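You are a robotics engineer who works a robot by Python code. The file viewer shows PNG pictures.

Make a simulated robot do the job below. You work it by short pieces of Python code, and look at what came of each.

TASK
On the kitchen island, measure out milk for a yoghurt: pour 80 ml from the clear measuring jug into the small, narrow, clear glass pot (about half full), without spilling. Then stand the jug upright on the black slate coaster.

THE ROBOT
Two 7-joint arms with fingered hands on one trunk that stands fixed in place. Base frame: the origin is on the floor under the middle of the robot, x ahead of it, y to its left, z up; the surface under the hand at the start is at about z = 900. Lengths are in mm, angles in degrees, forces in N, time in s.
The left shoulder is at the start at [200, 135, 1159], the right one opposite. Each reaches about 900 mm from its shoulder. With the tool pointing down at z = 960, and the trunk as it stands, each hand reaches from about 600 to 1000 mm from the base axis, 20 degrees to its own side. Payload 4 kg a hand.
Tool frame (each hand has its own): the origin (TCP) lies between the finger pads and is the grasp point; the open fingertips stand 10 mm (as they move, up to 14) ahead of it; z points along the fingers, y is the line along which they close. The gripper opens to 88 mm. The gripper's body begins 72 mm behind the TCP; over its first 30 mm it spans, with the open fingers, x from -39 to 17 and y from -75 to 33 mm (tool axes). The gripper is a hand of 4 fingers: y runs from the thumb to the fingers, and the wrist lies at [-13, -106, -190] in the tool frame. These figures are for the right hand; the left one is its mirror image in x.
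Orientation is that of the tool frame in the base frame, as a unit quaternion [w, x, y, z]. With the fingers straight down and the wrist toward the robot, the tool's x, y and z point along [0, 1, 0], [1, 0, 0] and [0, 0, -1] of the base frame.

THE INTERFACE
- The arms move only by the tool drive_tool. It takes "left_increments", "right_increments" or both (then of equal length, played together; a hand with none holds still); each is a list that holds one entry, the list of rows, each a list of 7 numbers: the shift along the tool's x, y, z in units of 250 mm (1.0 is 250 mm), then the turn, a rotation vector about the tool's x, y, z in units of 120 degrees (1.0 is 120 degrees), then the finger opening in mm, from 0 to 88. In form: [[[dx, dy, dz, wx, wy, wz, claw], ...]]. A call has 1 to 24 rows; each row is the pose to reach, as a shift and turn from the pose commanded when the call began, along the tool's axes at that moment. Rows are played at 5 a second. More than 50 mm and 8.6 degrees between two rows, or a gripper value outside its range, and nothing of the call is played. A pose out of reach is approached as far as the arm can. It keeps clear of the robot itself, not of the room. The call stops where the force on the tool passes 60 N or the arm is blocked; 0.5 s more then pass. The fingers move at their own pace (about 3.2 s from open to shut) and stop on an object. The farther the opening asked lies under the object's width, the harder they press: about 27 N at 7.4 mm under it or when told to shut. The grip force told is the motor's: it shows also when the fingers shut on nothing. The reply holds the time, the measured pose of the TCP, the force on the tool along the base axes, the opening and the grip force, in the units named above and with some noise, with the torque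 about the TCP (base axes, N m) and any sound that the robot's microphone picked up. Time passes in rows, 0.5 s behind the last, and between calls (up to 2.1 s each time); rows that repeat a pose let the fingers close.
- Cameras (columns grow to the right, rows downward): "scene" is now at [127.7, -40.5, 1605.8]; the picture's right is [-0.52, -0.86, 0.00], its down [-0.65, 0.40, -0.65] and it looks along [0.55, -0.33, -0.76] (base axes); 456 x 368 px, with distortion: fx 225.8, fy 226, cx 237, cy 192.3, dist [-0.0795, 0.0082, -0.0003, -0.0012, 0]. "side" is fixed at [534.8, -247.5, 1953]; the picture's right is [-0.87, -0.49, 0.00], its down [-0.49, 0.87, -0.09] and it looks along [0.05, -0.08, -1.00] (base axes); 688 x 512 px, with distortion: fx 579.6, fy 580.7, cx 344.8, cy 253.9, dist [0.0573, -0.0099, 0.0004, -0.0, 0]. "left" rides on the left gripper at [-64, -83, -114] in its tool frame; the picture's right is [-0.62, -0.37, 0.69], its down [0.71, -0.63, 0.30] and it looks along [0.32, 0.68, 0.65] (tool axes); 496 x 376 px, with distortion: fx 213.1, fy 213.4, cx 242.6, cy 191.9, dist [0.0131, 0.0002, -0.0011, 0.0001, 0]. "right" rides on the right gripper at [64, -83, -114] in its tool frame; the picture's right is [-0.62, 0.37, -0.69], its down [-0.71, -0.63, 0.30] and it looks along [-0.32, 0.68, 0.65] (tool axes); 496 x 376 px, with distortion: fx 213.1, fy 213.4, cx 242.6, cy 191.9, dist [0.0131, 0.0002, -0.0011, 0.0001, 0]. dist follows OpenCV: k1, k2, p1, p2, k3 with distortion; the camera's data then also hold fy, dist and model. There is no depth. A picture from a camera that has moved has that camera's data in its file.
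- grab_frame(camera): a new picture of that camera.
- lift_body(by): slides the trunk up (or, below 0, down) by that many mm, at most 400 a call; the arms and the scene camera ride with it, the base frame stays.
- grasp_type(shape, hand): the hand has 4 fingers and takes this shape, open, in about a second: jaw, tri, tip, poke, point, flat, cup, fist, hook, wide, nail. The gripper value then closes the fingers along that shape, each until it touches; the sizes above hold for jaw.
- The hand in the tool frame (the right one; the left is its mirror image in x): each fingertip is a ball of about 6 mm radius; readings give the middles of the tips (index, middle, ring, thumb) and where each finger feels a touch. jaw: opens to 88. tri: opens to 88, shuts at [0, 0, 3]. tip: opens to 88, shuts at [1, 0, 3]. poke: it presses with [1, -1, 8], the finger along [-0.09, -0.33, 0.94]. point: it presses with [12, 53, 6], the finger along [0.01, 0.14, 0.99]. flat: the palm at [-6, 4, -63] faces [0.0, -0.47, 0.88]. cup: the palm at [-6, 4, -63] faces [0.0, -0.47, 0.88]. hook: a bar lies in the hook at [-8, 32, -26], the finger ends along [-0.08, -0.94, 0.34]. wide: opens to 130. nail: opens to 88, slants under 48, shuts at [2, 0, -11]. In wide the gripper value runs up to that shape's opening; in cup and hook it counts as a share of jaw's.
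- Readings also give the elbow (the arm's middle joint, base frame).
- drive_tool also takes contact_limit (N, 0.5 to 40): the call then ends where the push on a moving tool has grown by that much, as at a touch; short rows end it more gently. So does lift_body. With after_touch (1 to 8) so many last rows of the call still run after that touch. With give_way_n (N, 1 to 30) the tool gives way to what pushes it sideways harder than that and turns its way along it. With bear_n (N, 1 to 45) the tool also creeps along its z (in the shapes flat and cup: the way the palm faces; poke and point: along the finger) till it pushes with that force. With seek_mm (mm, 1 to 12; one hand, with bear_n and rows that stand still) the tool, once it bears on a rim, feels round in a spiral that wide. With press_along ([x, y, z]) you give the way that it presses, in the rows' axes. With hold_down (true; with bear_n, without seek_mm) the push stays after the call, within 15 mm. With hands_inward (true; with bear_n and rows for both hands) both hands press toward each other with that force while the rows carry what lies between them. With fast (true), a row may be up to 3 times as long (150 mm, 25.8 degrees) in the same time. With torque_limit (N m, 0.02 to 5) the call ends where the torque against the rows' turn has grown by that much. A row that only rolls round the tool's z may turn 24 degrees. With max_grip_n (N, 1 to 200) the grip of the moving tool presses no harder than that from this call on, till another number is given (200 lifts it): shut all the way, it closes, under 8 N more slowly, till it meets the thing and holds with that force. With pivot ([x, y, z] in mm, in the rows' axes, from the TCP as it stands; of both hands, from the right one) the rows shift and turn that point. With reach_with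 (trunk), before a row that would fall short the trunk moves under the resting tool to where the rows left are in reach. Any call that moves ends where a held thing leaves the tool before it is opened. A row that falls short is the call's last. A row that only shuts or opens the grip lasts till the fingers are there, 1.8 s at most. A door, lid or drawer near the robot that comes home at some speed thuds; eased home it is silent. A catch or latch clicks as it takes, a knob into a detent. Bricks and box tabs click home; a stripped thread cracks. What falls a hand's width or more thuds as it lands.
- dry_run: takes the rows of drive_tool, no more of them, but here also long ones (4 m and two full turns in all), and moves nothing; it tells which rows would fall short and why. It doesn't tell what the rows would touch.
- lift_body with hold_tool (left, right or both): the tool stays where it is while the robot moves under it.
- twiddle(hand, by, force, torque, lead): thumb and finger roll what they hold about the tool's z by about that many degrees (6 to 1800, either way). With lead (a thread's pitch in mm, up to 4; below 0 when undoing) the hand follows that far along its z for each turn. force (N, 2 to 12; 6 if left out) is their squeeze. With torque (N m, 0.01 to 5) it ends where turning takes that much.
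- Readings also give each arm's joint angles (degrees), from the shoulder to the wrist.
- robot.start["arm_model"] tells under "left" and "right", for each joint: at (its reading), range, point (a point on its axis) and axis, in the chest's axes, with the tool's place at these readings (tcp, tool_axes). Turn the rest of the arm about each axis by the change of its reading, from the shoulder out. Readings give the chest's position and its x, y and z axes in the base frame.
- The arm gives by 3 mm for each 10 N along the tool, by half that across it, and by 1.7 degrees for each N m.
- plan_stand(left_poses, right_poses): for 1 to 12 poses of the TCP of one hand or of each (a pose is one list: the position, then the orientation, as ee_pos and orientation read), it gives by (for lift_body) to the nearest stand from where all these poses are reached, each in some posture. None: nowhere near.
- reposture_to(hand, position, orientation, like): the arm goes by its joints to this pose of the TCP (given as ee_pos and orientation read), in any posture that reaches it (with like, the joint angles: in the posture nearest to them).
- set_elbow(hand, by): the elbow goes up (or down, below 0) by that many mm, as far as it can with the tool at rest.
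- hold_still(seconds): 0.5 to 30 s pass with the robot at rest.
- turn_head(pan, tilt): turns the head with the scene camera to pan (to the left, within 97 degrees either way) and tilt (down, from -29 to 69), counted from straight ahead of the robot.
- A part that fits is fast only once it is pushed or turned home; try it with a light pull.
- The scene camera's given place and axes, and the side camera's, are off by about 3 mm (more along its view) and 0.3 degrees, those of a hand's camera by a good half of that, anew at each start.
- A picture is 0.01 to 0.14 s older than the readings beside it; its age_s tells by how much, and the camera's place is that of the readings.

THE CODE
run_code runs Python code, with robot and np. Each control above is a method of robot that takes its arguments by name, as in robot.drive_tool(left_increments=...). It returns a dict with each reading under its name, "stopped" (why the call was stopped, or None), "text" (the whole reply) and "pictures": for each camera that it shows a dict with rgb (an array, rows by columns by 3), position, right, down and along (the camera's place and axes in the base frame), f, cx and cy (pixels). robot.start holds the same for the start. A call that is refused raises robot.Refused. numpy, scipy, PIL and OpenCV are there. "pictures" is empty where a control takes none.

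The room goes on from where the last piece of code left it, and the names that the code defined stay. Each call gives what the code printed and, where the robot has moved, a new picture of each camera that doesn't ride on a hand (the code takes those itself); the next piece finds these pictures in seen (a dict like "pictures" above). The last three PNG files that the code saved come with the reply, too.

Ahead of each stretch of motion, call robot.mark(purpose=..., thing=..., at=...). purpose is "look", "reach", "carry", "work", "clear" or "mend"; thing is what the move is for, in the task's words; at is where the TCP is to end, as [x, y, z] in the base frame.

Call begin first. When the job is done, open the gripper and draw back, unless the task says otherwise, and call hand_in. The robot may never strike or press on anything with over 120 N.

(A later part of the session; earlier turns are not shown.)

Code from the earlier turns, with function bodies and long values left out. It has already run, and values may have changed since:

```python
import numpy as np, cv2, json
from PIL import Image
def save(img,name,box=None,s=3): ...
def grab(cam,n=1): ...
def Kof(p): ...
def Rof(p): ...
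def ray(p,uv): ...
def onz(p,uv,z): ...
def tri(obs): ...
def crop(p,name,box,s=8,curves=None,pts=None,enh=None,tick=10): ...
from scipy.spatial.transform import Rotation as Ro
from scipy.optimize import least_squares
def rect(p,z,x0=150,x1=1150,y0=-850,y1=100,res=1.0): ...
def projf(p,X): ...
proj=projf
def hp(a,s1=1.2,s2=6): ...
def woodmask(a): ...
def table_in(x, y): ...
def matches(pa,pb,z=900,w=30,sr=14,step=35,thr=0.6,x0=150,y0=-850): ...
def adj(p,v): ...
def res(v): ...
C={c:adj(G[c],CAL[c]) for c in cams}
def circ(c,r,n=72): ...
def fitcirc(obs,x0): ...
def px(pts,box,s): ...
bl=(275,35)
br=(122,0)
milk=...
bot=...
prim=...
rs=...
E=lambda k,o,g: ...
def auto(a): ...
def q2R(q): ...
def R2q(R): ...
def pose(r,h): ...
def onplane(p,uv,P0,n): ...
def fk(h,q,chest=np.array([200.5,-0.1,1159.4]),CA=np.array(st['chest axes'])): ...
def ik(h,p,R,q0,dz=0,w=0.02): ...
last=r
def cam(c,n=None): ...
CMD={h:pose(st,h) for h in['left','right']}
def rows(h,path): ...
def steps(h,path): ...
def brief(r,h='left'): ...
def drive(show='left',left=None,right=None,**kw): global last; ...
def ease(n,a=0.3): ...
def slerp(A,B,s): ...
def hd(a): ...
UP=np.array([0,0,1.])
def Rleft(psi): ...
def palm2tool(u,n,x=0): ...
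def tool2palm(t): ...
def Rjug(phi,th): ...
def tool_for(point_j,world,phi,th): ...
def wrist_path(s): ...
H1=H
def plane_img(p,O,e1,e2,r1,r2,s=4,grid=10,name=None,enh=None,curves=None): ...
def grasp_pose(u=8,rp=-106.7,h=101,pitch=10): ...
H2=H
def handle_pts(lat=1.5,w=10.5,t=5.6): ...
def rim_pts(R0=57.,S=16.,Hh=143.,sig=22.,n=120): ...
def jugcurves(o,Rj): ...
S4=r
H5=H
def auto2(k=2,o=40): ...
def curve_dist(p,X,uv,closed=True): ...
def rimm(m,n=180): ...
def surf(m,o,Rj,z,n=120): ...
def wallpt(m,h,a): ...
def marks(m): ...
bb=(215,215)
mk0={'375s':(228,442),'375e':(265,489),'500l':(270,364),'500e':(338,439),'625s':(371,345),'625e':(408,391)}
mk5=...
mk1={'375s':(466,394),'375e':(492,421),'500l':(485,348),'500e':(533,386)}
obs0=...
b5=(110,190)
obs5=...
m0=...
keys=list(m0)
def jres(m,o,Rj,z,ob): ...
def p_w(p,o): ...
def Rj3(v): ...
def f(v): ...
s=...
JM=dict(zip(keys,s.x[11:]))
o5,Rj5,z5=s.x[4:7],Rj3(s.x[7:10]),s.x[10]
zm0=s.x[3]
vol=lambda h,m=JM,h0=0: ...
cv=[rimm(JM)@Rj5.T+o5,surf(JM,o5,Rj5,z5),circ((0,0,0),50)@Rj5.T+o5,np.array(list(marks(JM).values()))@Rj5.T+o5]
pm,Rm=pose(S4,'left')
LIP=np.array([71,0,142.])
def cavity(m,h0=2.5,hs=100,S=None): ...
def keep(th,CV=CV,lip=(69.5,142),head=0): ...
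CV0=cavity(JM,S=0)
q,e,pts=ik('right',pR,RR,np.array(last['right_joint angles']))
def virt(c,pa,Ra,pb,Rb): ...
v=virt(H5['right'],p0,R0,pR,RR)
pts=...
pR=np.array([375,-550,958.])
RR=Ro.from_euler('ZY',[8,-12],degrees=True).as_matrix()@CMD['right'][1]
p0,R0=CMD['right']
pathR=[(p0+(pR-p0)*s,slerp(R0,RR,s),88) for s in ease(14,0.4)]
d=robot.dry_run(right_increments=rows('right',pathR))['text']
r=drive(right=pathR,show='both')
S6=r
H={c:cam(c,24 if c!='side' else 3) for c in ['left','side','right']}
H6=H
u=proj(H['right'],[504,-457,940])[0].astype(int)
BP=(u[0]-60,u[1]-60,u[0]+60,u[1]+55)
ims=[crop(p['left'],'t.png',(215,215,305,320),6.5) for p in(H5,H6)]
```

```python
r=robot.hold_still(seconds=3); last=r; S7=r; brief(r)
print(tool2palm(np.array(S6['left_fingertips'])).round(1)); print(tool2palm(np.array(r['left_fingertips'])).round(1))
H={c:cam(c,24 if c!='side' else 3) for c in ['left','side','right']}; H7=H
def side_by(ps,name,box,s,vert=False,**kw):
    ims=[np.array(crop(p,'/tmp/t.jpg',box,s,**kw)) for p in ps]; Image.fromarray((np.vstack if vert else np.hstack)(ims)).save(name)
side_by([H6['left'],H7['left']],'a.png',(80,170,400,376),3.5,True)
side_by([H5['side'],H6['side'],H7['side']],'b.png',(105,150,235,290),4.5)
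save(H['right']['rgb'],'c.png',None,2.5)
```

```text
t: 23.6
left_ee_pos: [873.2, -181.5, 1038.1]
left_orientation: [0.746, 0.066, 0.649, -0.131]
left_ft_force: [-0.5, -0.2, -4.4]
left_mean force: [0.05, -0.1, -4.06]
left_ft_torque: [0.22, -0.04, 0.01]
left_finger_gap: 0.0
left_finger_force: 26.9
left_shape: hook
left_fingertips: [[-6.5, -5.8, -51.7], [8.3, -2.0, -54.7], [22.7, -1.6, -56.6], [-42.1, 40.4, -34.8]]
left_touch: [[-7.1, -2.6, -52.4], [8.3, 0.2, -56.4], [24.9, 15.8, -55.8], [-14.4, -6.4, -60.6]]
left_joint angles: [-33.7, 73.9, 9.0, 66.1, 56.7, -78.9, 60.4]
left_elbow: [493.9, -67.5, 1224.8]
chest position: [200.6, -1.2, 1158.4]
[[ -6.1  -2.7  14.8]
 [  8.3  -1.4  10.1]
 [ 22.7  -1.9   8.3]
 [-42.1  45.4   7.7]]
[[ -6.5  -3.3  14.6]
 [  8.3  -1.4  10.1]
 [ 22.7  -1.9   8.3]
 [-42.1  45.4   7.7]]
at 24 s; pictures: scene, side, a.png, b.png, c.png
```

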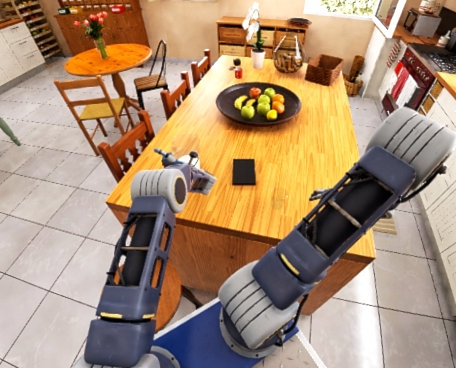

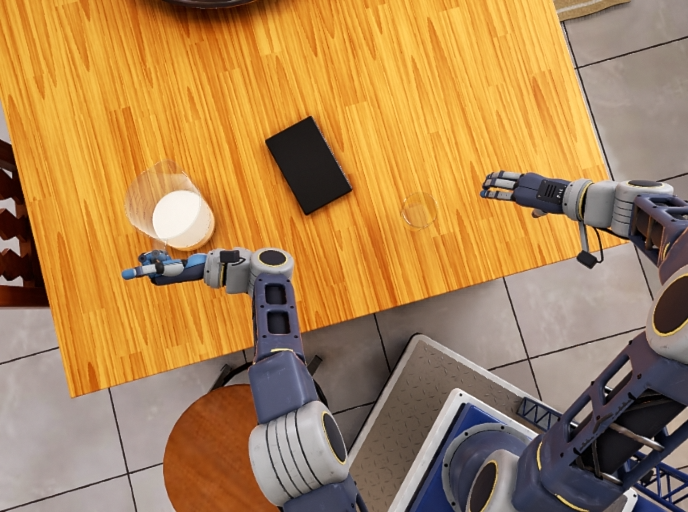

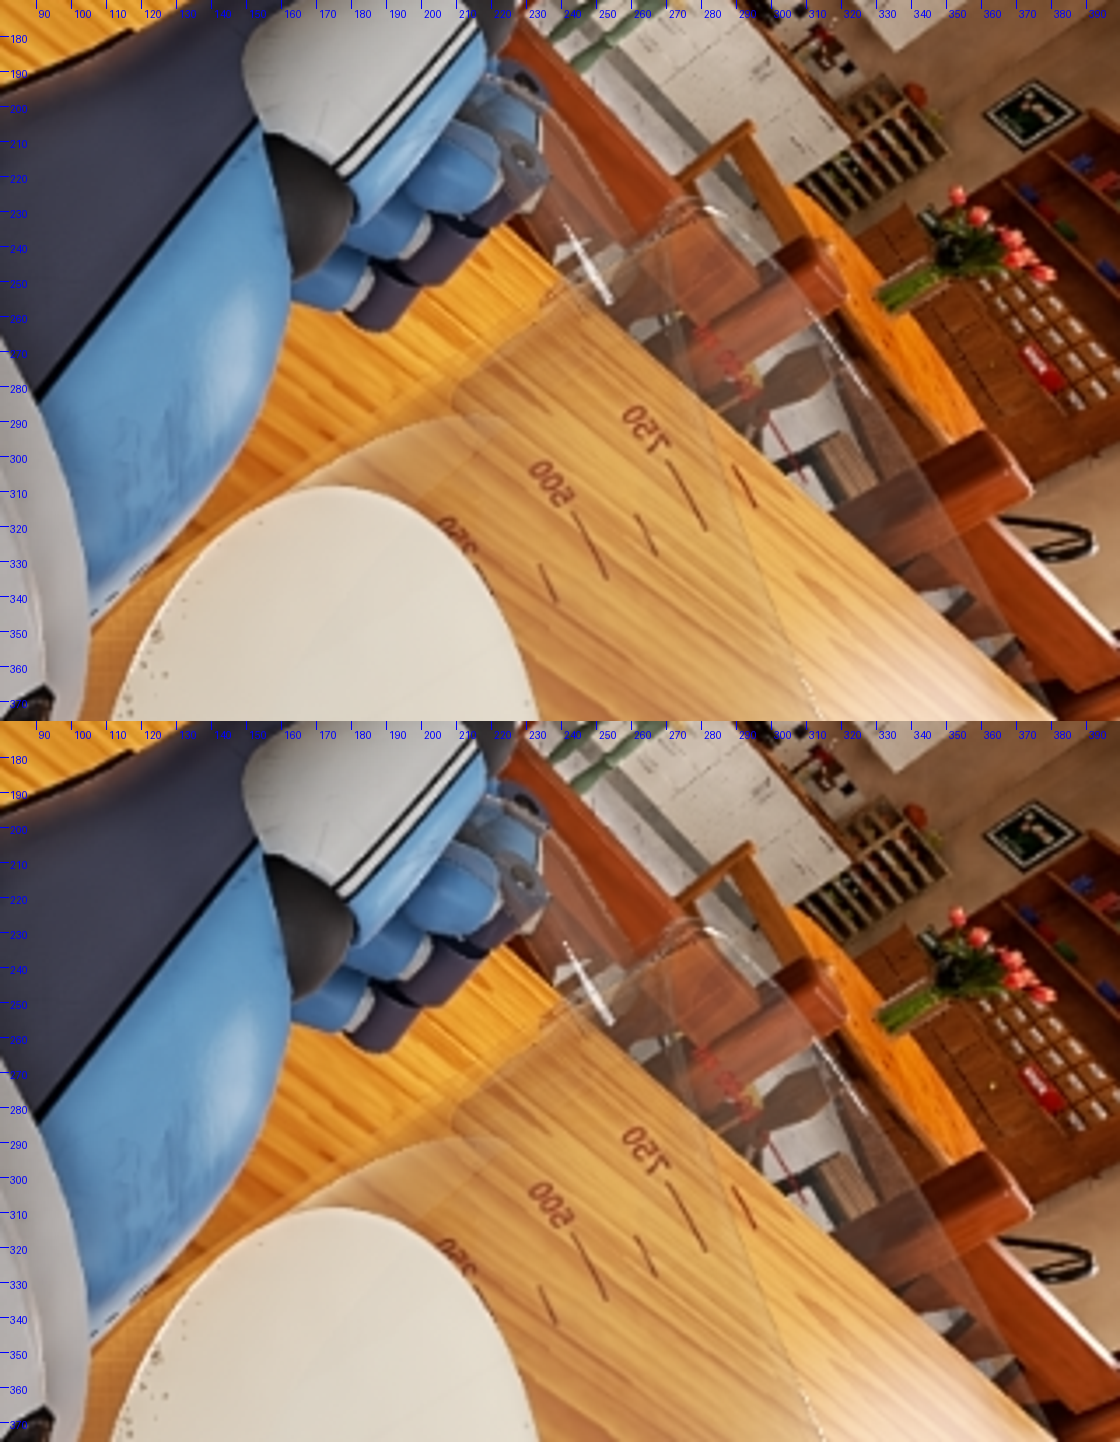

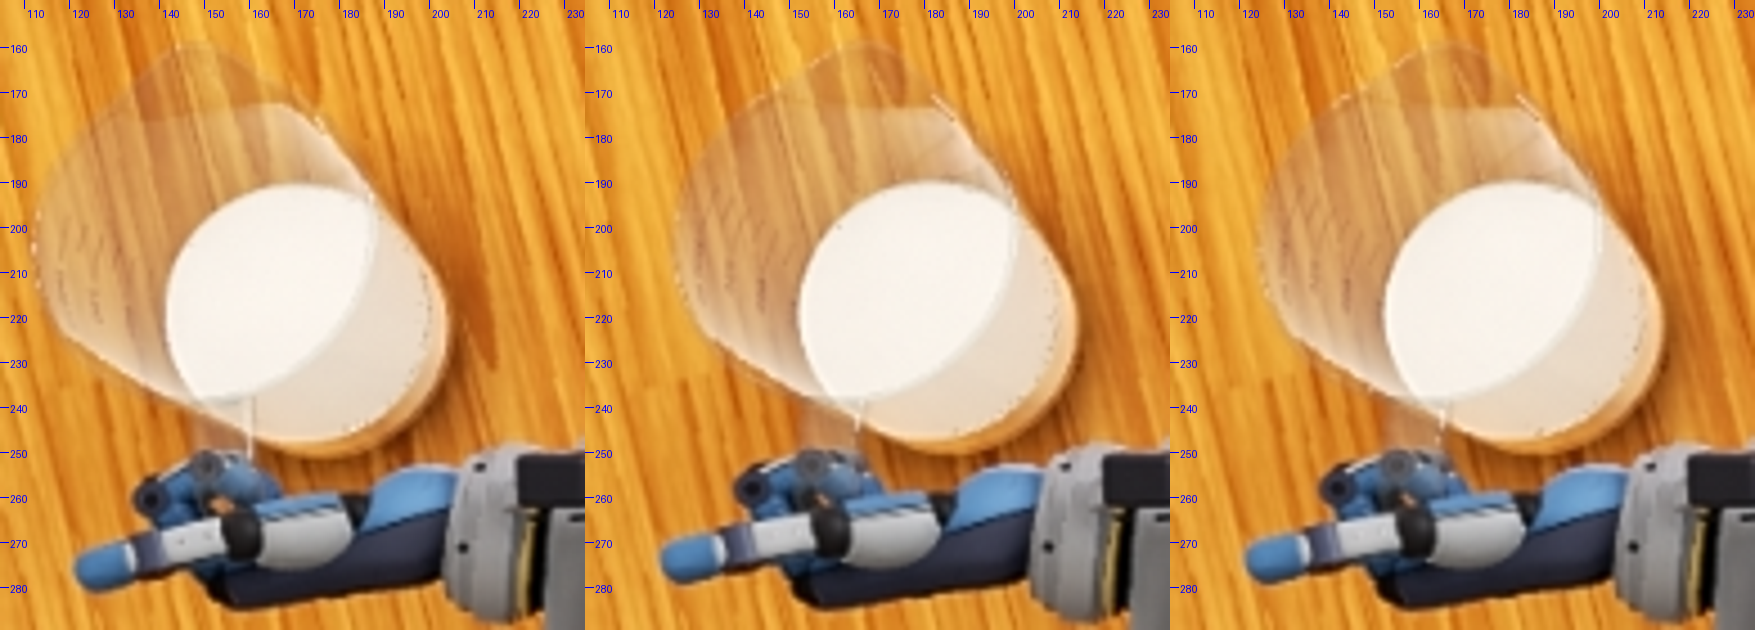

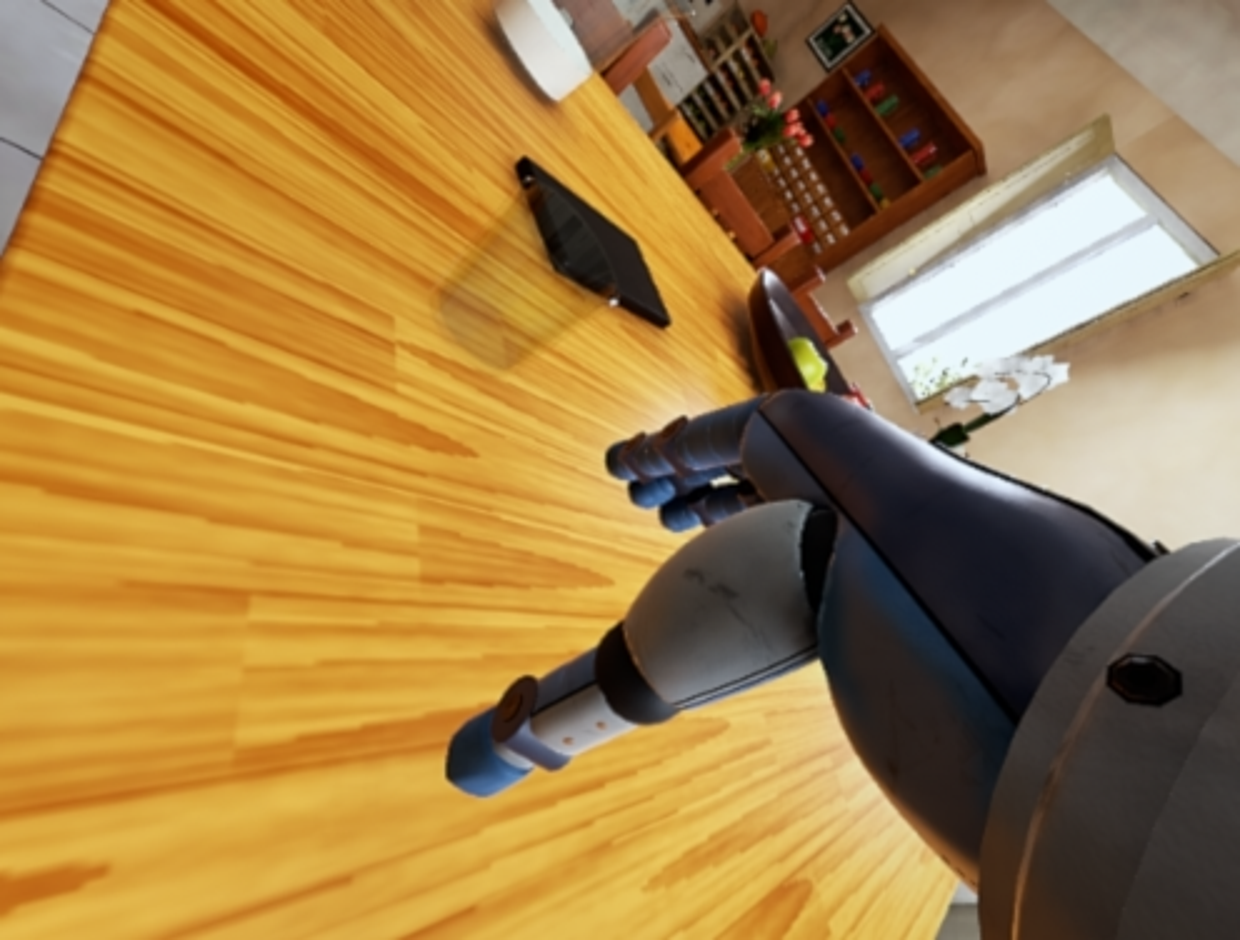

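```python
b7=(80,170)
mk7={'375s':(539,565),'375e':(556,603),'500l':(572,512),'500e':(607,579),'625s':(636,514),'625e':(657,556),'750l':(668,462),'750e':(706,531)}
sh=lambda L,dx:[(x-dx,y) for x,y in L]
obs7=dict(rim=[(H7['side'],px(sh([(1450,40),(1415,48),(1485,56),(1522,98),(1575,165),(1600,235),(1578,320),(1520,378),(1440,401),(1270,295),(1256,235),(1280,155),(1338,96)],1170),(105,150),4.5)),
  (H6['left'],px([(685,199),(712,212),(820,325),(865,392),(1010,640),(815,705),(760,560),(700,380),(668,260)],b7,3.5))],
  milk=[(H7['side'],px(sh([(1515,181),(1440,204),(1395,260),(1384,315),(1410,390),(1515,441),(1590,417),(1635,360),(1644,305)],1170),(105,150),4.5)),
  (H6['left'],px([(335,485),(250,510),(170,590),(115,705),(420,510),(485,595),(535,710)],b7,3.5))],
  bot=[(H7['side'],px(sh([(1664,325),(1645,395),(1595,440),(1540,455)],1170),(105,150),4.5)),(H7['right'],px([(552,101),(527,72),(503,35)],(0,0),2.5))],
  marks=[(H6['left'],{k:px(v,b7,3.5) for k,v in mk7.items()})])
def f(v):
    m=dict(zip(keys,v[18:]))
    dl=lambda o,R,z:(z-o[2])/R[2,2]-(v[3]-901.5)
    return np.r_[jres(m,np.r_[v[:2],901.5],Rjug(v[2],0),v[3],obs0),jres(m,v[4:7],Rj3(v[7:10]),v[10],obs5),jres(m,v[11:14],Rj3(v[14:17]),v[17],obs7),(m['t']-1.5)*3,(m['hb']-2.5),dl(v[4:7],Rj3(v[7:10]),v[10])*3,dl(v[11:14],Rj3(v[14:17]),v[17])*3]
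s2=least_squares(f,np.r_[s.x[:11],850,-240,912,-66,5,0,951,s.x[11:]],loss='soft_l1',x_scale='jac')
JM=dict(zip(keys,s2.x[18:])); print(s2.x[:18].round(1).tolist(),{k:round(float(v),3) for k,v in JM.items()},np.abs(s2.fun).mean())
o7,Rj7,z7=s2.x[11:14],Rj3(s2.x[14:17]),s2.x[17]
def jcv(o,Rj,z=None): return [rimm(JM)@Rj.T+o,circ((0,0,0),50)@Rj.T+o,np.array(list(marks(JM).values()))@Rj.T+o]+([surf(JM,o,Rj,z)] if z else [])
crop(H7['left'],'a.png',(80,190,400,376),4,curves=jcv(o7,Rj7,z7))
crop(H7['side'],'b.png',(110,150,230,270),8,curves=jcv(o7,Rj7,z7))
BP=tuple(int(x) for x in BP)
prim2=prim+[(H6['right'],px([(545,174),(853,620),(660,235),(760,345),(830,460),(865,560),(683,481)],BP,9))]
pf,e=fitcirc(prim2,[504,-457,971,30]); print('rim',pf,e)
pb=fitcirc([(H6['right'],px([(226,635),(245,715),(320,800),(400,852),(460,863)],BP,9)),(C['right'],px([(200,530),(220,610),(290,680),(380,700),(225,450)],(100,180),14))],[504,-457,902,26]); print('foot',pb)
crop(H7['right'],'c.png',BP,9,curves=[circ(pf[:3],pf[3]),circ((pf[0],pf[1],903),27)])
```

```text
[902.7, -225.7, -44.7, 939.4, 868.5, -230.0, 910.4, -54.3, 6.0, -0.6, 948.7, 854.4, -239.6, 911.7, -63.6, 5.5, -0.7, 949.3] {'a': 47.283, 'b': 0.07, 'H': 142.234, 't': 1.455, 'S': 11.761, 'sig': 19.721, 'drop': -1.749, 'h375': 52.216, 'h500': 66.649, 'h625': 80.368, 'h750': 93.799, 'al': 85.17, 'as': 77.594, 'ae': 67.889, 'rb': 48.94, 'hb': 1.393} 0.9061492772062977
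rim [ 504.5 -457.1  968.6   30.7] 0.96
foot (array([ 503.3, -456.9,  902.3,   24.6]), np.float64(0.32))
at 24 s; pictures: a.png, b.png, c.png
```

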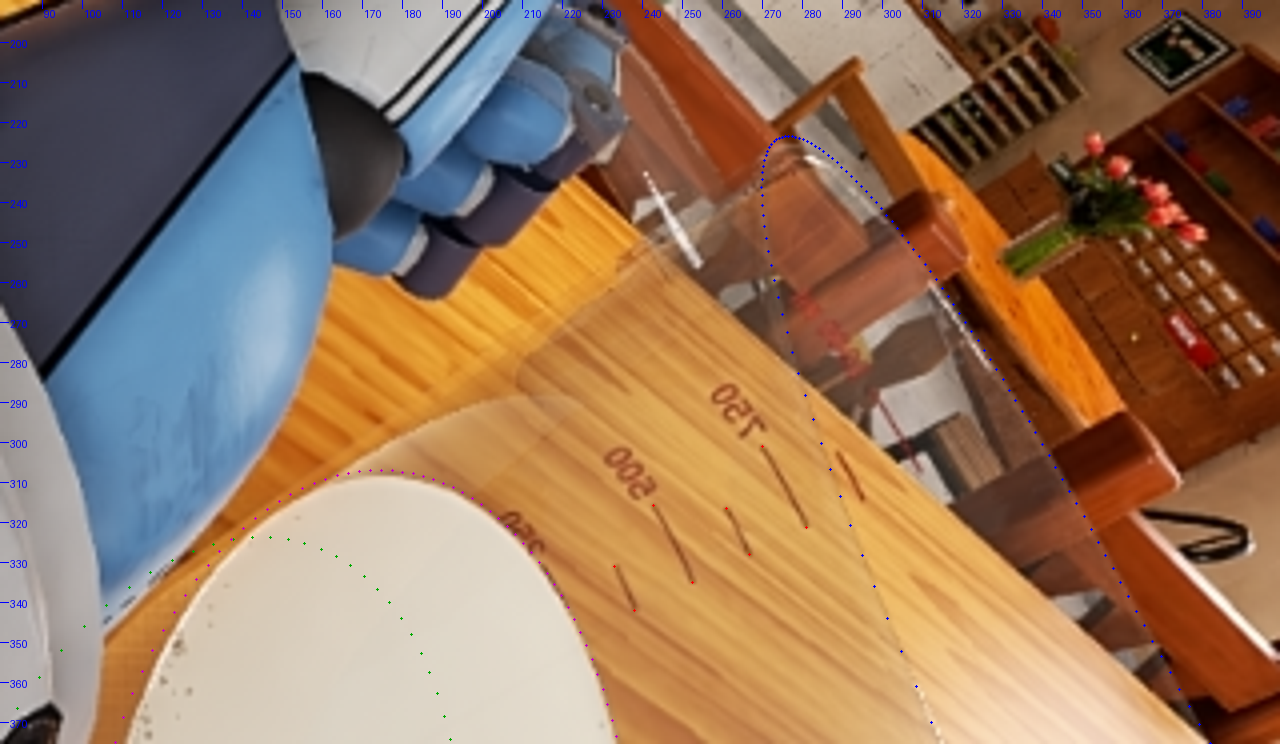

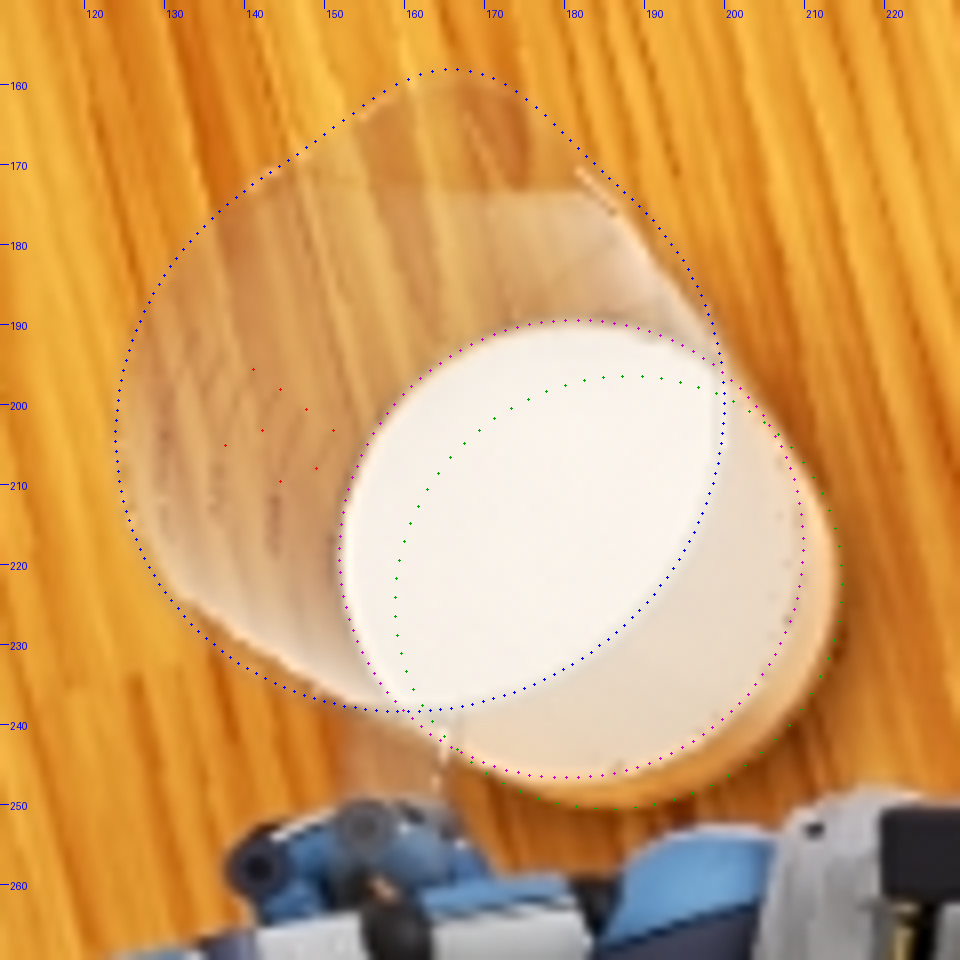

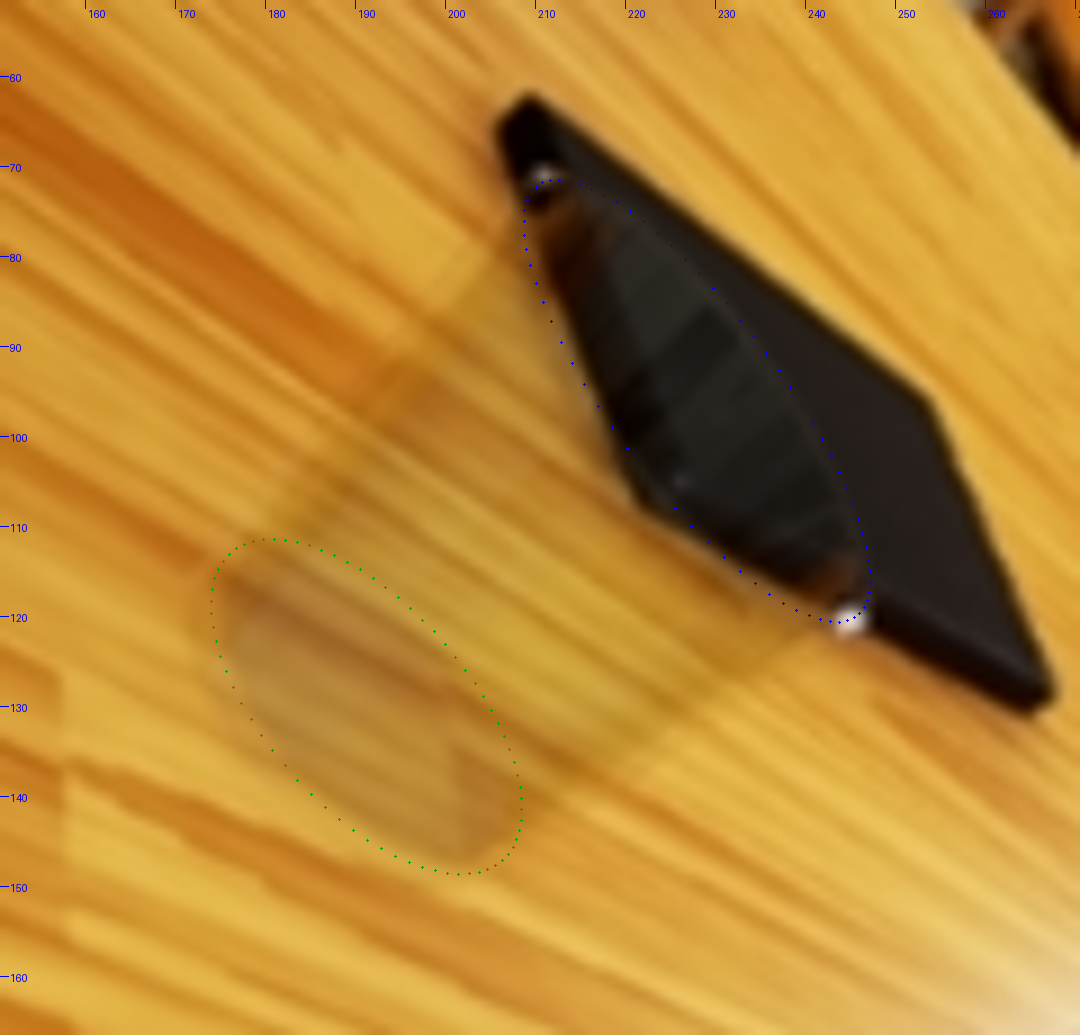

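```python
pc,Rc=CMD['left']  # jug relative to the commanded tool pose
pm,Rm=pose(S7,'left'); JT7=(Rm.T@(o7-pm),Rm.T@Rj7)
Rj_t=Rm.T@Rj7; pj_t=Rm.T@(o7-pm); LIP=np.array([70.5,0,143.]); POT=np.array([504.3,-457,969.]); PHI=-128.
def jug_of(p,R): return p+R@pj_t,R@Rj_t
def shell():
    hh=np.linspace(0,142,30); aa=np.linspace(-180,180,72,endpoint=False); Hh,A=np.meshgrid(hh,aa)
    R=JM['a']+2.5+JM['b']*Hh+13*np.exp(-(A/21)**2)*np.clip((Hh-95)/47,0,1)**1.5
    return np.c_[(R*np.cos(np.radians(A))).ravel(),(R*np.sin(np.radians(A))).ravel(),Hh.ravel()]
SH=shell()
def clear(o,Rj):
    X=SH@Rj.T+o; dr=np.maximum(np.hypot(X[:,0]-POT[0],X[:,1]-POT[1])-32,0); dz=np.maximum(X[:,2]-POT[2]-1,0); return round(np.hypot(dr,dz).min(),1),round(X[:,2].min()-901.5,1)
oc,Rjc=jug_of(pc,Rc); e0=Ro.from_matrix(Rjc).as_euler('ZYX',degrees=True); cj=np.array([0,0,45.])
e1=np.array([PHI,42,0]); lip1=POT-14*hd(PHI)+UP*55
a=oc+Rjc@cj; d=lip1+Rj3(e1)@(cj-LIP); b=a+UP*60+(d-a)*0.08; c=d+UP*15-(d-a)*0.3
sm=lambda x:(lambda t:t*t*(3-2*t))(np.clip(x,0,1))
path=[]
for i,s_ in enumerate(ease(24,0.4)):
    P=(1-s_)**3*a+3*s_*(1-s_)**2*b+3*s_*s_*(1-s_)*c+s_**3*d; t=sm(((i+1)/24-.3)/.7)
    Rj=Rj3([e0[0]+(e1[0]-e0[0])*s_,e0[1]+(e1[1]-e0[1])*t,e0[2]*(1-s_)]); o=P-Rj@cj; R=Rj@Rj_t.T; path.append((o-R@pj_t,R,0))
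    if i%3==2: print(P.round(),clear(o,Rj))
print(steps('left',path)); dr=robot.dry_run(left_increments=rows('left',path))['text']; print(dr); assert 'every row' in dr
robot.mark(purpose="carry",thing="clear measuring jug, to the small glass pot",at=[float(x) for x in path[-1][0]])
r=drive(left=path); S8=r
H={c:cam(c,24 if c!='side' else 3) for c in ['left','side','right']}; H8=H
o,Rj=jug_of(*pose(r,'left')); cv=jcv(o,Rj)+[circ(POT,30.7)]
crop(H['left'],'a.png',(80,190,400,376),4,curves=cv)
crop(H['side'],'b.png',(310,170,460,320),7,curves=cv)
crop(H['right'],'c.png',(120,0,340,165),6,curves=cv)
```

```text
[ 857. -246.  961.] (np.float64(325.1), np.float64(10.7))
[ 843. -251.  978.] (np.float64(311.3), np.float64(27.0))
[ 804. -267.  994.] (np.float64(271.2), np.float64(42.9))
[ 745. -290. 1002.] (np.float64(209.2), np.float64(46.1))
[ 679. -316. 1002.] (np.float64(137.8), np.float64(40.9))
[ 622. -339. 1000.] (np.float64(75.8), np.float64(34.2))
[ 592. -350.  999.] (np.float64(44.5), np.float64(30.8))
[ 586. -353.  998.] (np.float64(37.1), np.float64(30.1))
(np.float64(28.4), np.float64(5.3))
every row is in reach
left fingertips at the last pose, as now bent (base frame): [[593.0, -339.0, 1111.0], [601.0, -331.0, 1101.0], [606.0, -324.0, 1088.0], [626.0, -363.0, 1156.0]]
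left err [-1.6  0.9 -0.5] [ 0.07  0.25 -0.27] stopped None
t: 28.6
left_ee_pos: [609.9, -385.6, 1092.3]
left_orientation: [0.534, 0.621, 0.5, -0.282]
left_ft_force: [-0.1, -0.6, -4.2]
left_ft_torque: [-0.1, -0.1, 0.04]
left_finger_gap: 0.0
left_finger_force: 27.1
left_shape: hook
left_fingertips: [[-6.5, -5.8, -51.7], [8.3, -2.0, -54.7], [23.8, -3.2, -58.5], [-43.0, 39.8, -34.7]]
left_touch: [[-7.0, -3.5, -54.3], [7.1, 0.4, -56.8], [24.0, 14.0, -57.4], [-14.9, -6.1, -60.7]]
left_joint angles: [-50.3, 47.1, 0.6, 110.8, 5.8, -68.9, 59.5]
left_elbow: [384.8, -90.6, 1376.2]
left joints allow a turn about the tool's z of: [170.0, -350.0]
chest position: [200.3, -1.2, 1158.8]
at 29 s; pictures: scene, side, a.png, b.png, c.png
```

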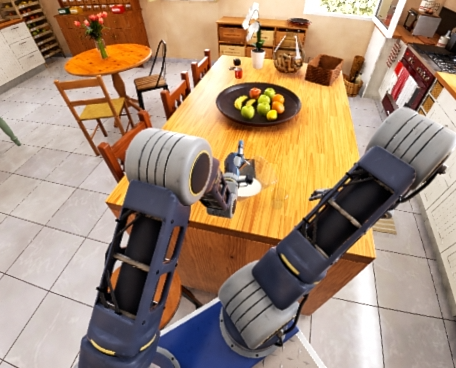

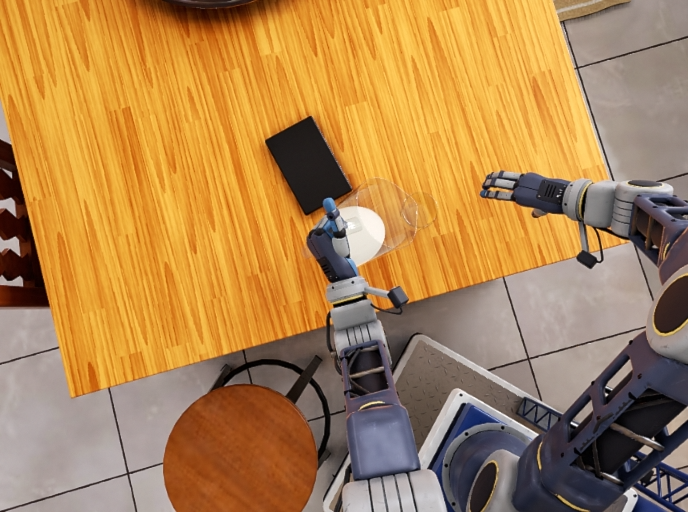

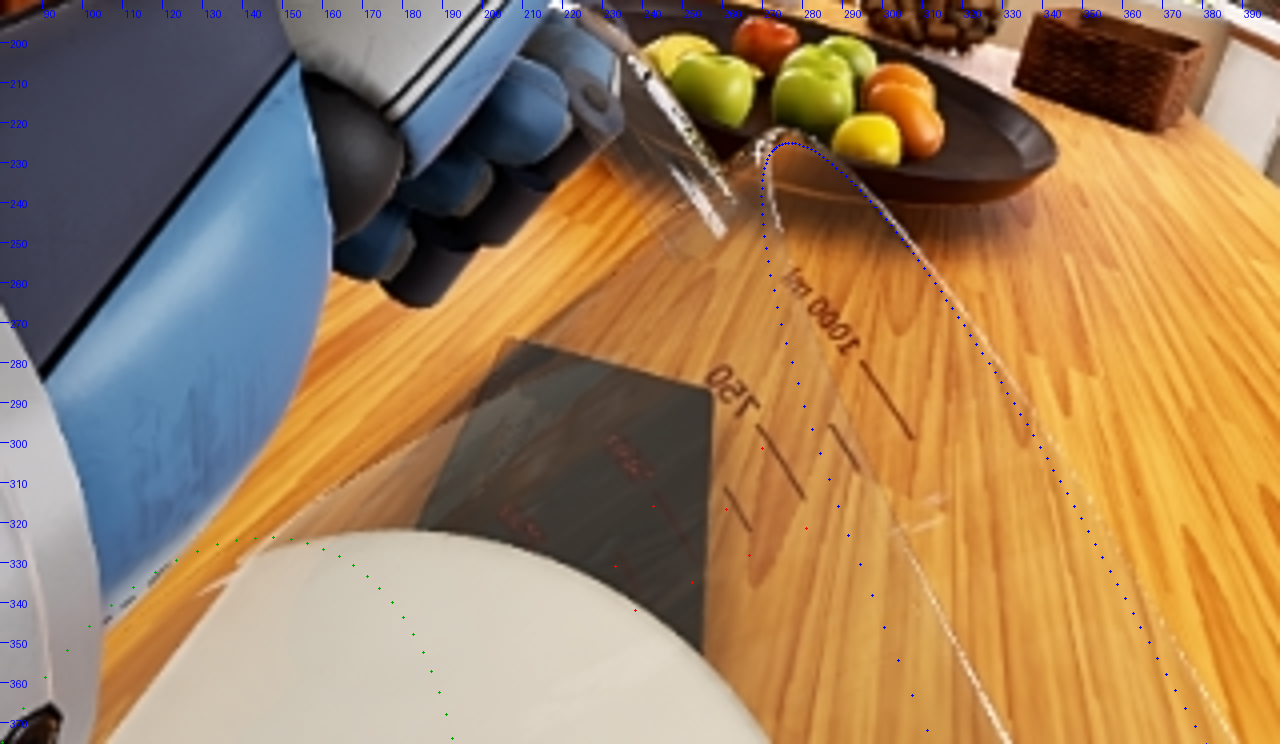

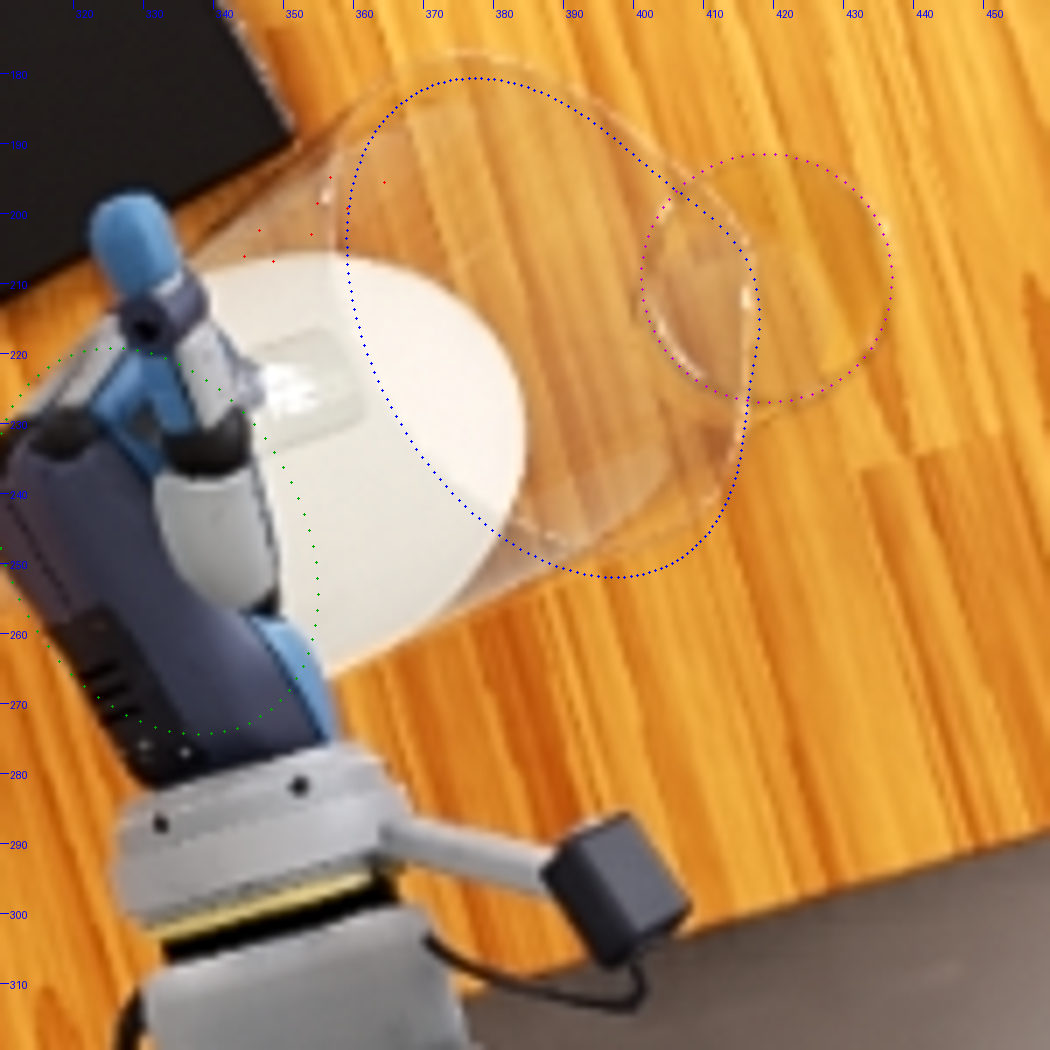

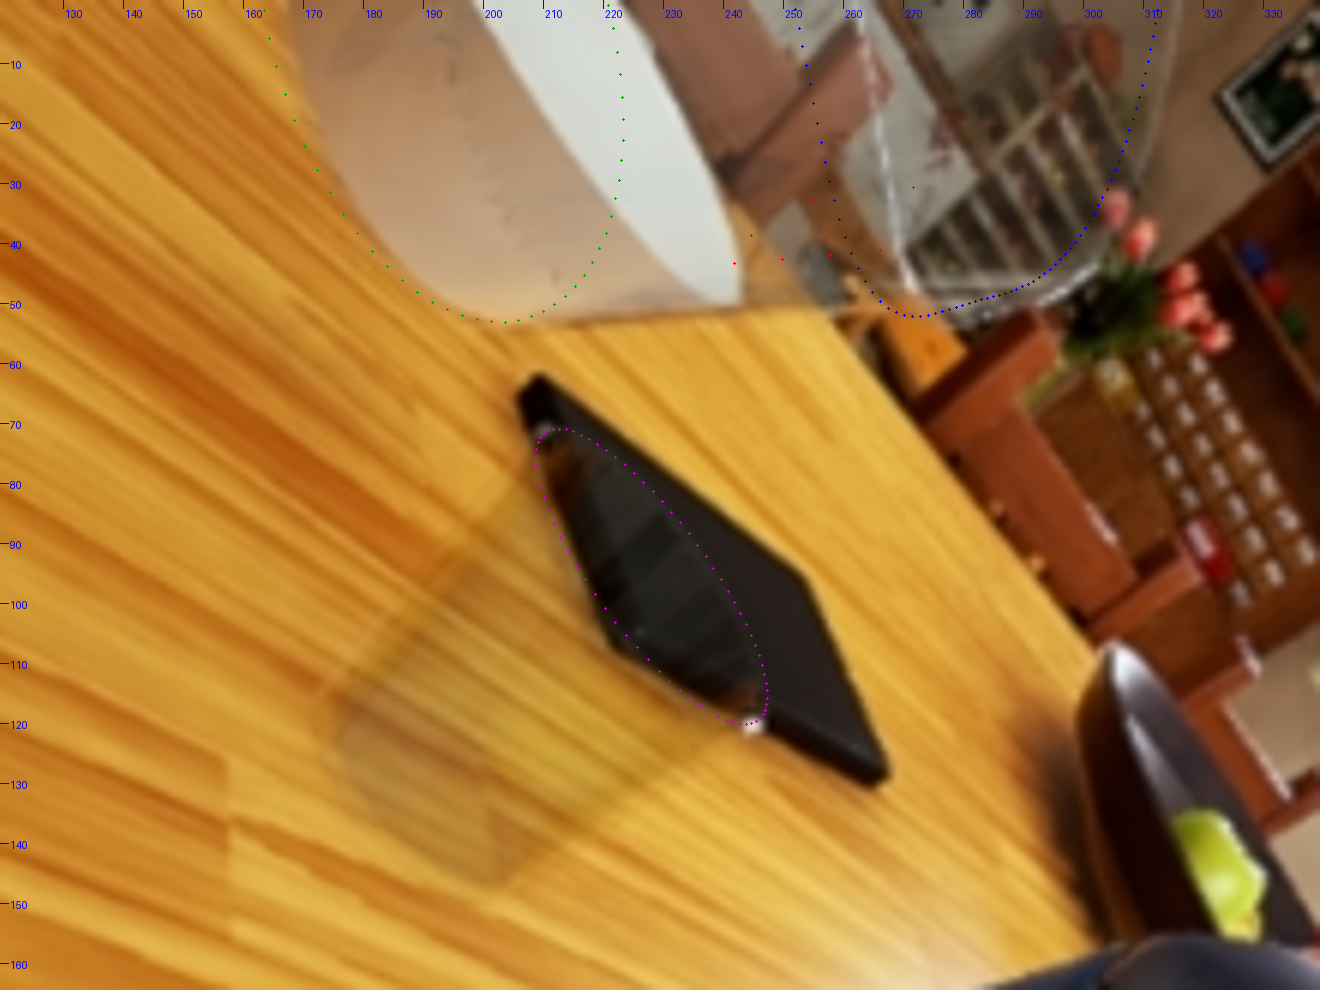

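```python
JM.update(h875=107.,h999=119.5); keys=list(JM)
def marks(m): return {k:wallpt(m,m['h'+k[:3]],m['a'+k[3]]) for k in['375s','375e','500l','500e','625s','625e','750l','750e','875s','875e','999l','999e']}
b8=(80,190)
mk8={'750l':(757,425),'750e':(804,498),'625s':(724,487),'625e':(752,531),'875s':(829,424),'875e':(859,469),'999l':(861,360),'999e':(914,439)}
obs7['marks'][0][1].update({k:px(v,b8,4) for k,v in {'875s':(838,452),'875e':(864,501),'999l':(873,388),'999e':(921,470)}.items()})
obs8=dict(rim=[(H8['left'],px([(783,130),(890,213),(960,303),(1090,497),(1228,727),(1005,735),(925,575),(780,228),(770,160)],b8,4)),
 (H8['side'],px([(470,52),(400,70),(345,130),(326,195),(520,522),(565,541),(650,538),(710,497),(742,420),(750,298),(740,225),(660,150),(580,90)],(310,170),7)),
 (H8['right'],px([(865,50),(885,180),(908,280),(960,318),(1050,298),(1090,272),(1140,170),(1175,40)],(120,0),6))],
 milk=[(H8['left'],px([(400,531),(300,540),(520,551),(620,595),(700,655),(765,735)],b8,4)),(H8['side'],px([(330,254),(430,272),(505,350),(526,440),(505,530),(450,600),(230,265)],(310,170),7)),
 (H8['right'],px([(472,3),(560,130),(650,245),(720,302),(742,280),(700,150),(628,10)],(120,0),6))],
 bot=[(H8['right'],px([(290,20),(320,160),(390,270),(480,320)],(120,0),6))],marks=[(H8['left'],{k:px(v,b8,4) for k,v in mk8.items()})])
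lefts={id(h['left']) for h in(C,H1,H2,H5,H6,H7,H8)}; rights={id(h['right']) for h in(C,H5,H6,H7,H8)}
def withcal(ob,cl,cr): return {k:[((adj(p,cl) if id(p) in lefts else adj(p,cr) if id(p) in rights else p),u) for p,u in L] for k,L in ob.items()}
def f(v):
    m=dict(zip(keys,v[37:])); cl=v[25:31]; cr=v[31:37]; W=lambda ob:withcal(ob,cl,cr)
    dl=lambda o,R,z:(z-o[2])/R[2,2]-(v[3]-901.5); sg=np.array([1,1,1.5,.15,.15,.15])
    return np.r_[jres(m,np.r_[v[:2],901.5],Rjug(v[2],0),v[3],W(obs0)),jres(m,v[4:7],Rj3(v[7:10]),v[10],W(obs5)),jres(m,v[11:14],Rj3(v[14:17]),v[17],W(obs7)),jres(m,v[18:21],Rj3(v[21:24]),v[24],W(obs8)),(m['t']-1.5)*3,(m['hb']-2.5),dl(v[4:7],Rj3(v[7:10]),v[10])*3,dl(v[11:14],Rj3(v[14:17]),v[17])*3,cl/sg,cr/sg]
o,Rj=jug_of(*pose(S8,'left'))
s3=least_squares(f,np.r_[s2.x[:18],o,-126,41,0,995,np.zeros(12),[JM[k] for k in keys]],loss='soft_l1',x_scale='jac',max_nfev=30)
JM=dict(zip(keys,s3.x[37:])); print(s3.x[:37].round(2).tolist(),{k:round(float(v),3) for k,v in JM.items()},np.abs(s3.fun).mean())
o8,Rj8,z8=s3.x[18:21],Rj3(s3.x[21:24]),s3.x[24]; cl,cr=s3.x[25:31],s3.x[31:37]
print([round(vol(JM[k],JM),1) for k in('h375','h500','h625','h750','h875','h999')],vol(s3.x[3]-901.5,JM))
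LIPm=rimm(JM)[90]; print('lip',LIPm,o8+Rj8@LIPm)
cv=jcv(o8,Rj8,z8)+[circ(POT,30.7)]
crop(adj(H8['left'],cl),'a.png',(80,190,400,376),4,curves=cv)
crop(H8['side'],'b.png',(310,170,460,280),8,curves=cv)
crop(adj(H8['right'],cr),'c.png',(120,0,340,165),6,curves=cv)
```

```text
[902.6, -225.74, -44.91, 938.43, 868.87, -229.78, 909.77, -54.29, 6.01, -0.48, 946.9, 854.63, -239.23, 911.05, -64.22, 5.36, -0.76, 947.67, 600.72, -331.01, 964.56, -126.2, 40.07, -1.13, 990.03, -0.95, -2.38, -1.29, 0.27, -0.06, -0.19, -0.25, -0.65, 0.76, 0.06, -0.0, 0.08] {'a': 48.009, 'b': 0.064, 'H': 142.821, 't': 1.516, 'S': 12.01, 'sig': 18.964, 'drop': -0.819, 'h375': 51.476, 'h500': 66.192, 'h625': 80.02, 'h750': 93.672, 'al': 86.168, 'as': 78.5, 'ae': 68.611, 'rb': 48.85, 'hb': 0.378, 'h875': 106.869, 'h999': 120.018} 0.7676681922818698
[np.float64(398.9), np.float64(522.8), np.float64(643.4), np.float64(766.5), np.float64(889.3), np.float64(1015.5)] 280.78766914221853
lip [ 70.67584606   0.         143.63935952] [ 516.47057036 -450.92080126 1028.97049567]
at 29 s; pictures: a.png, b.png, c.png
```

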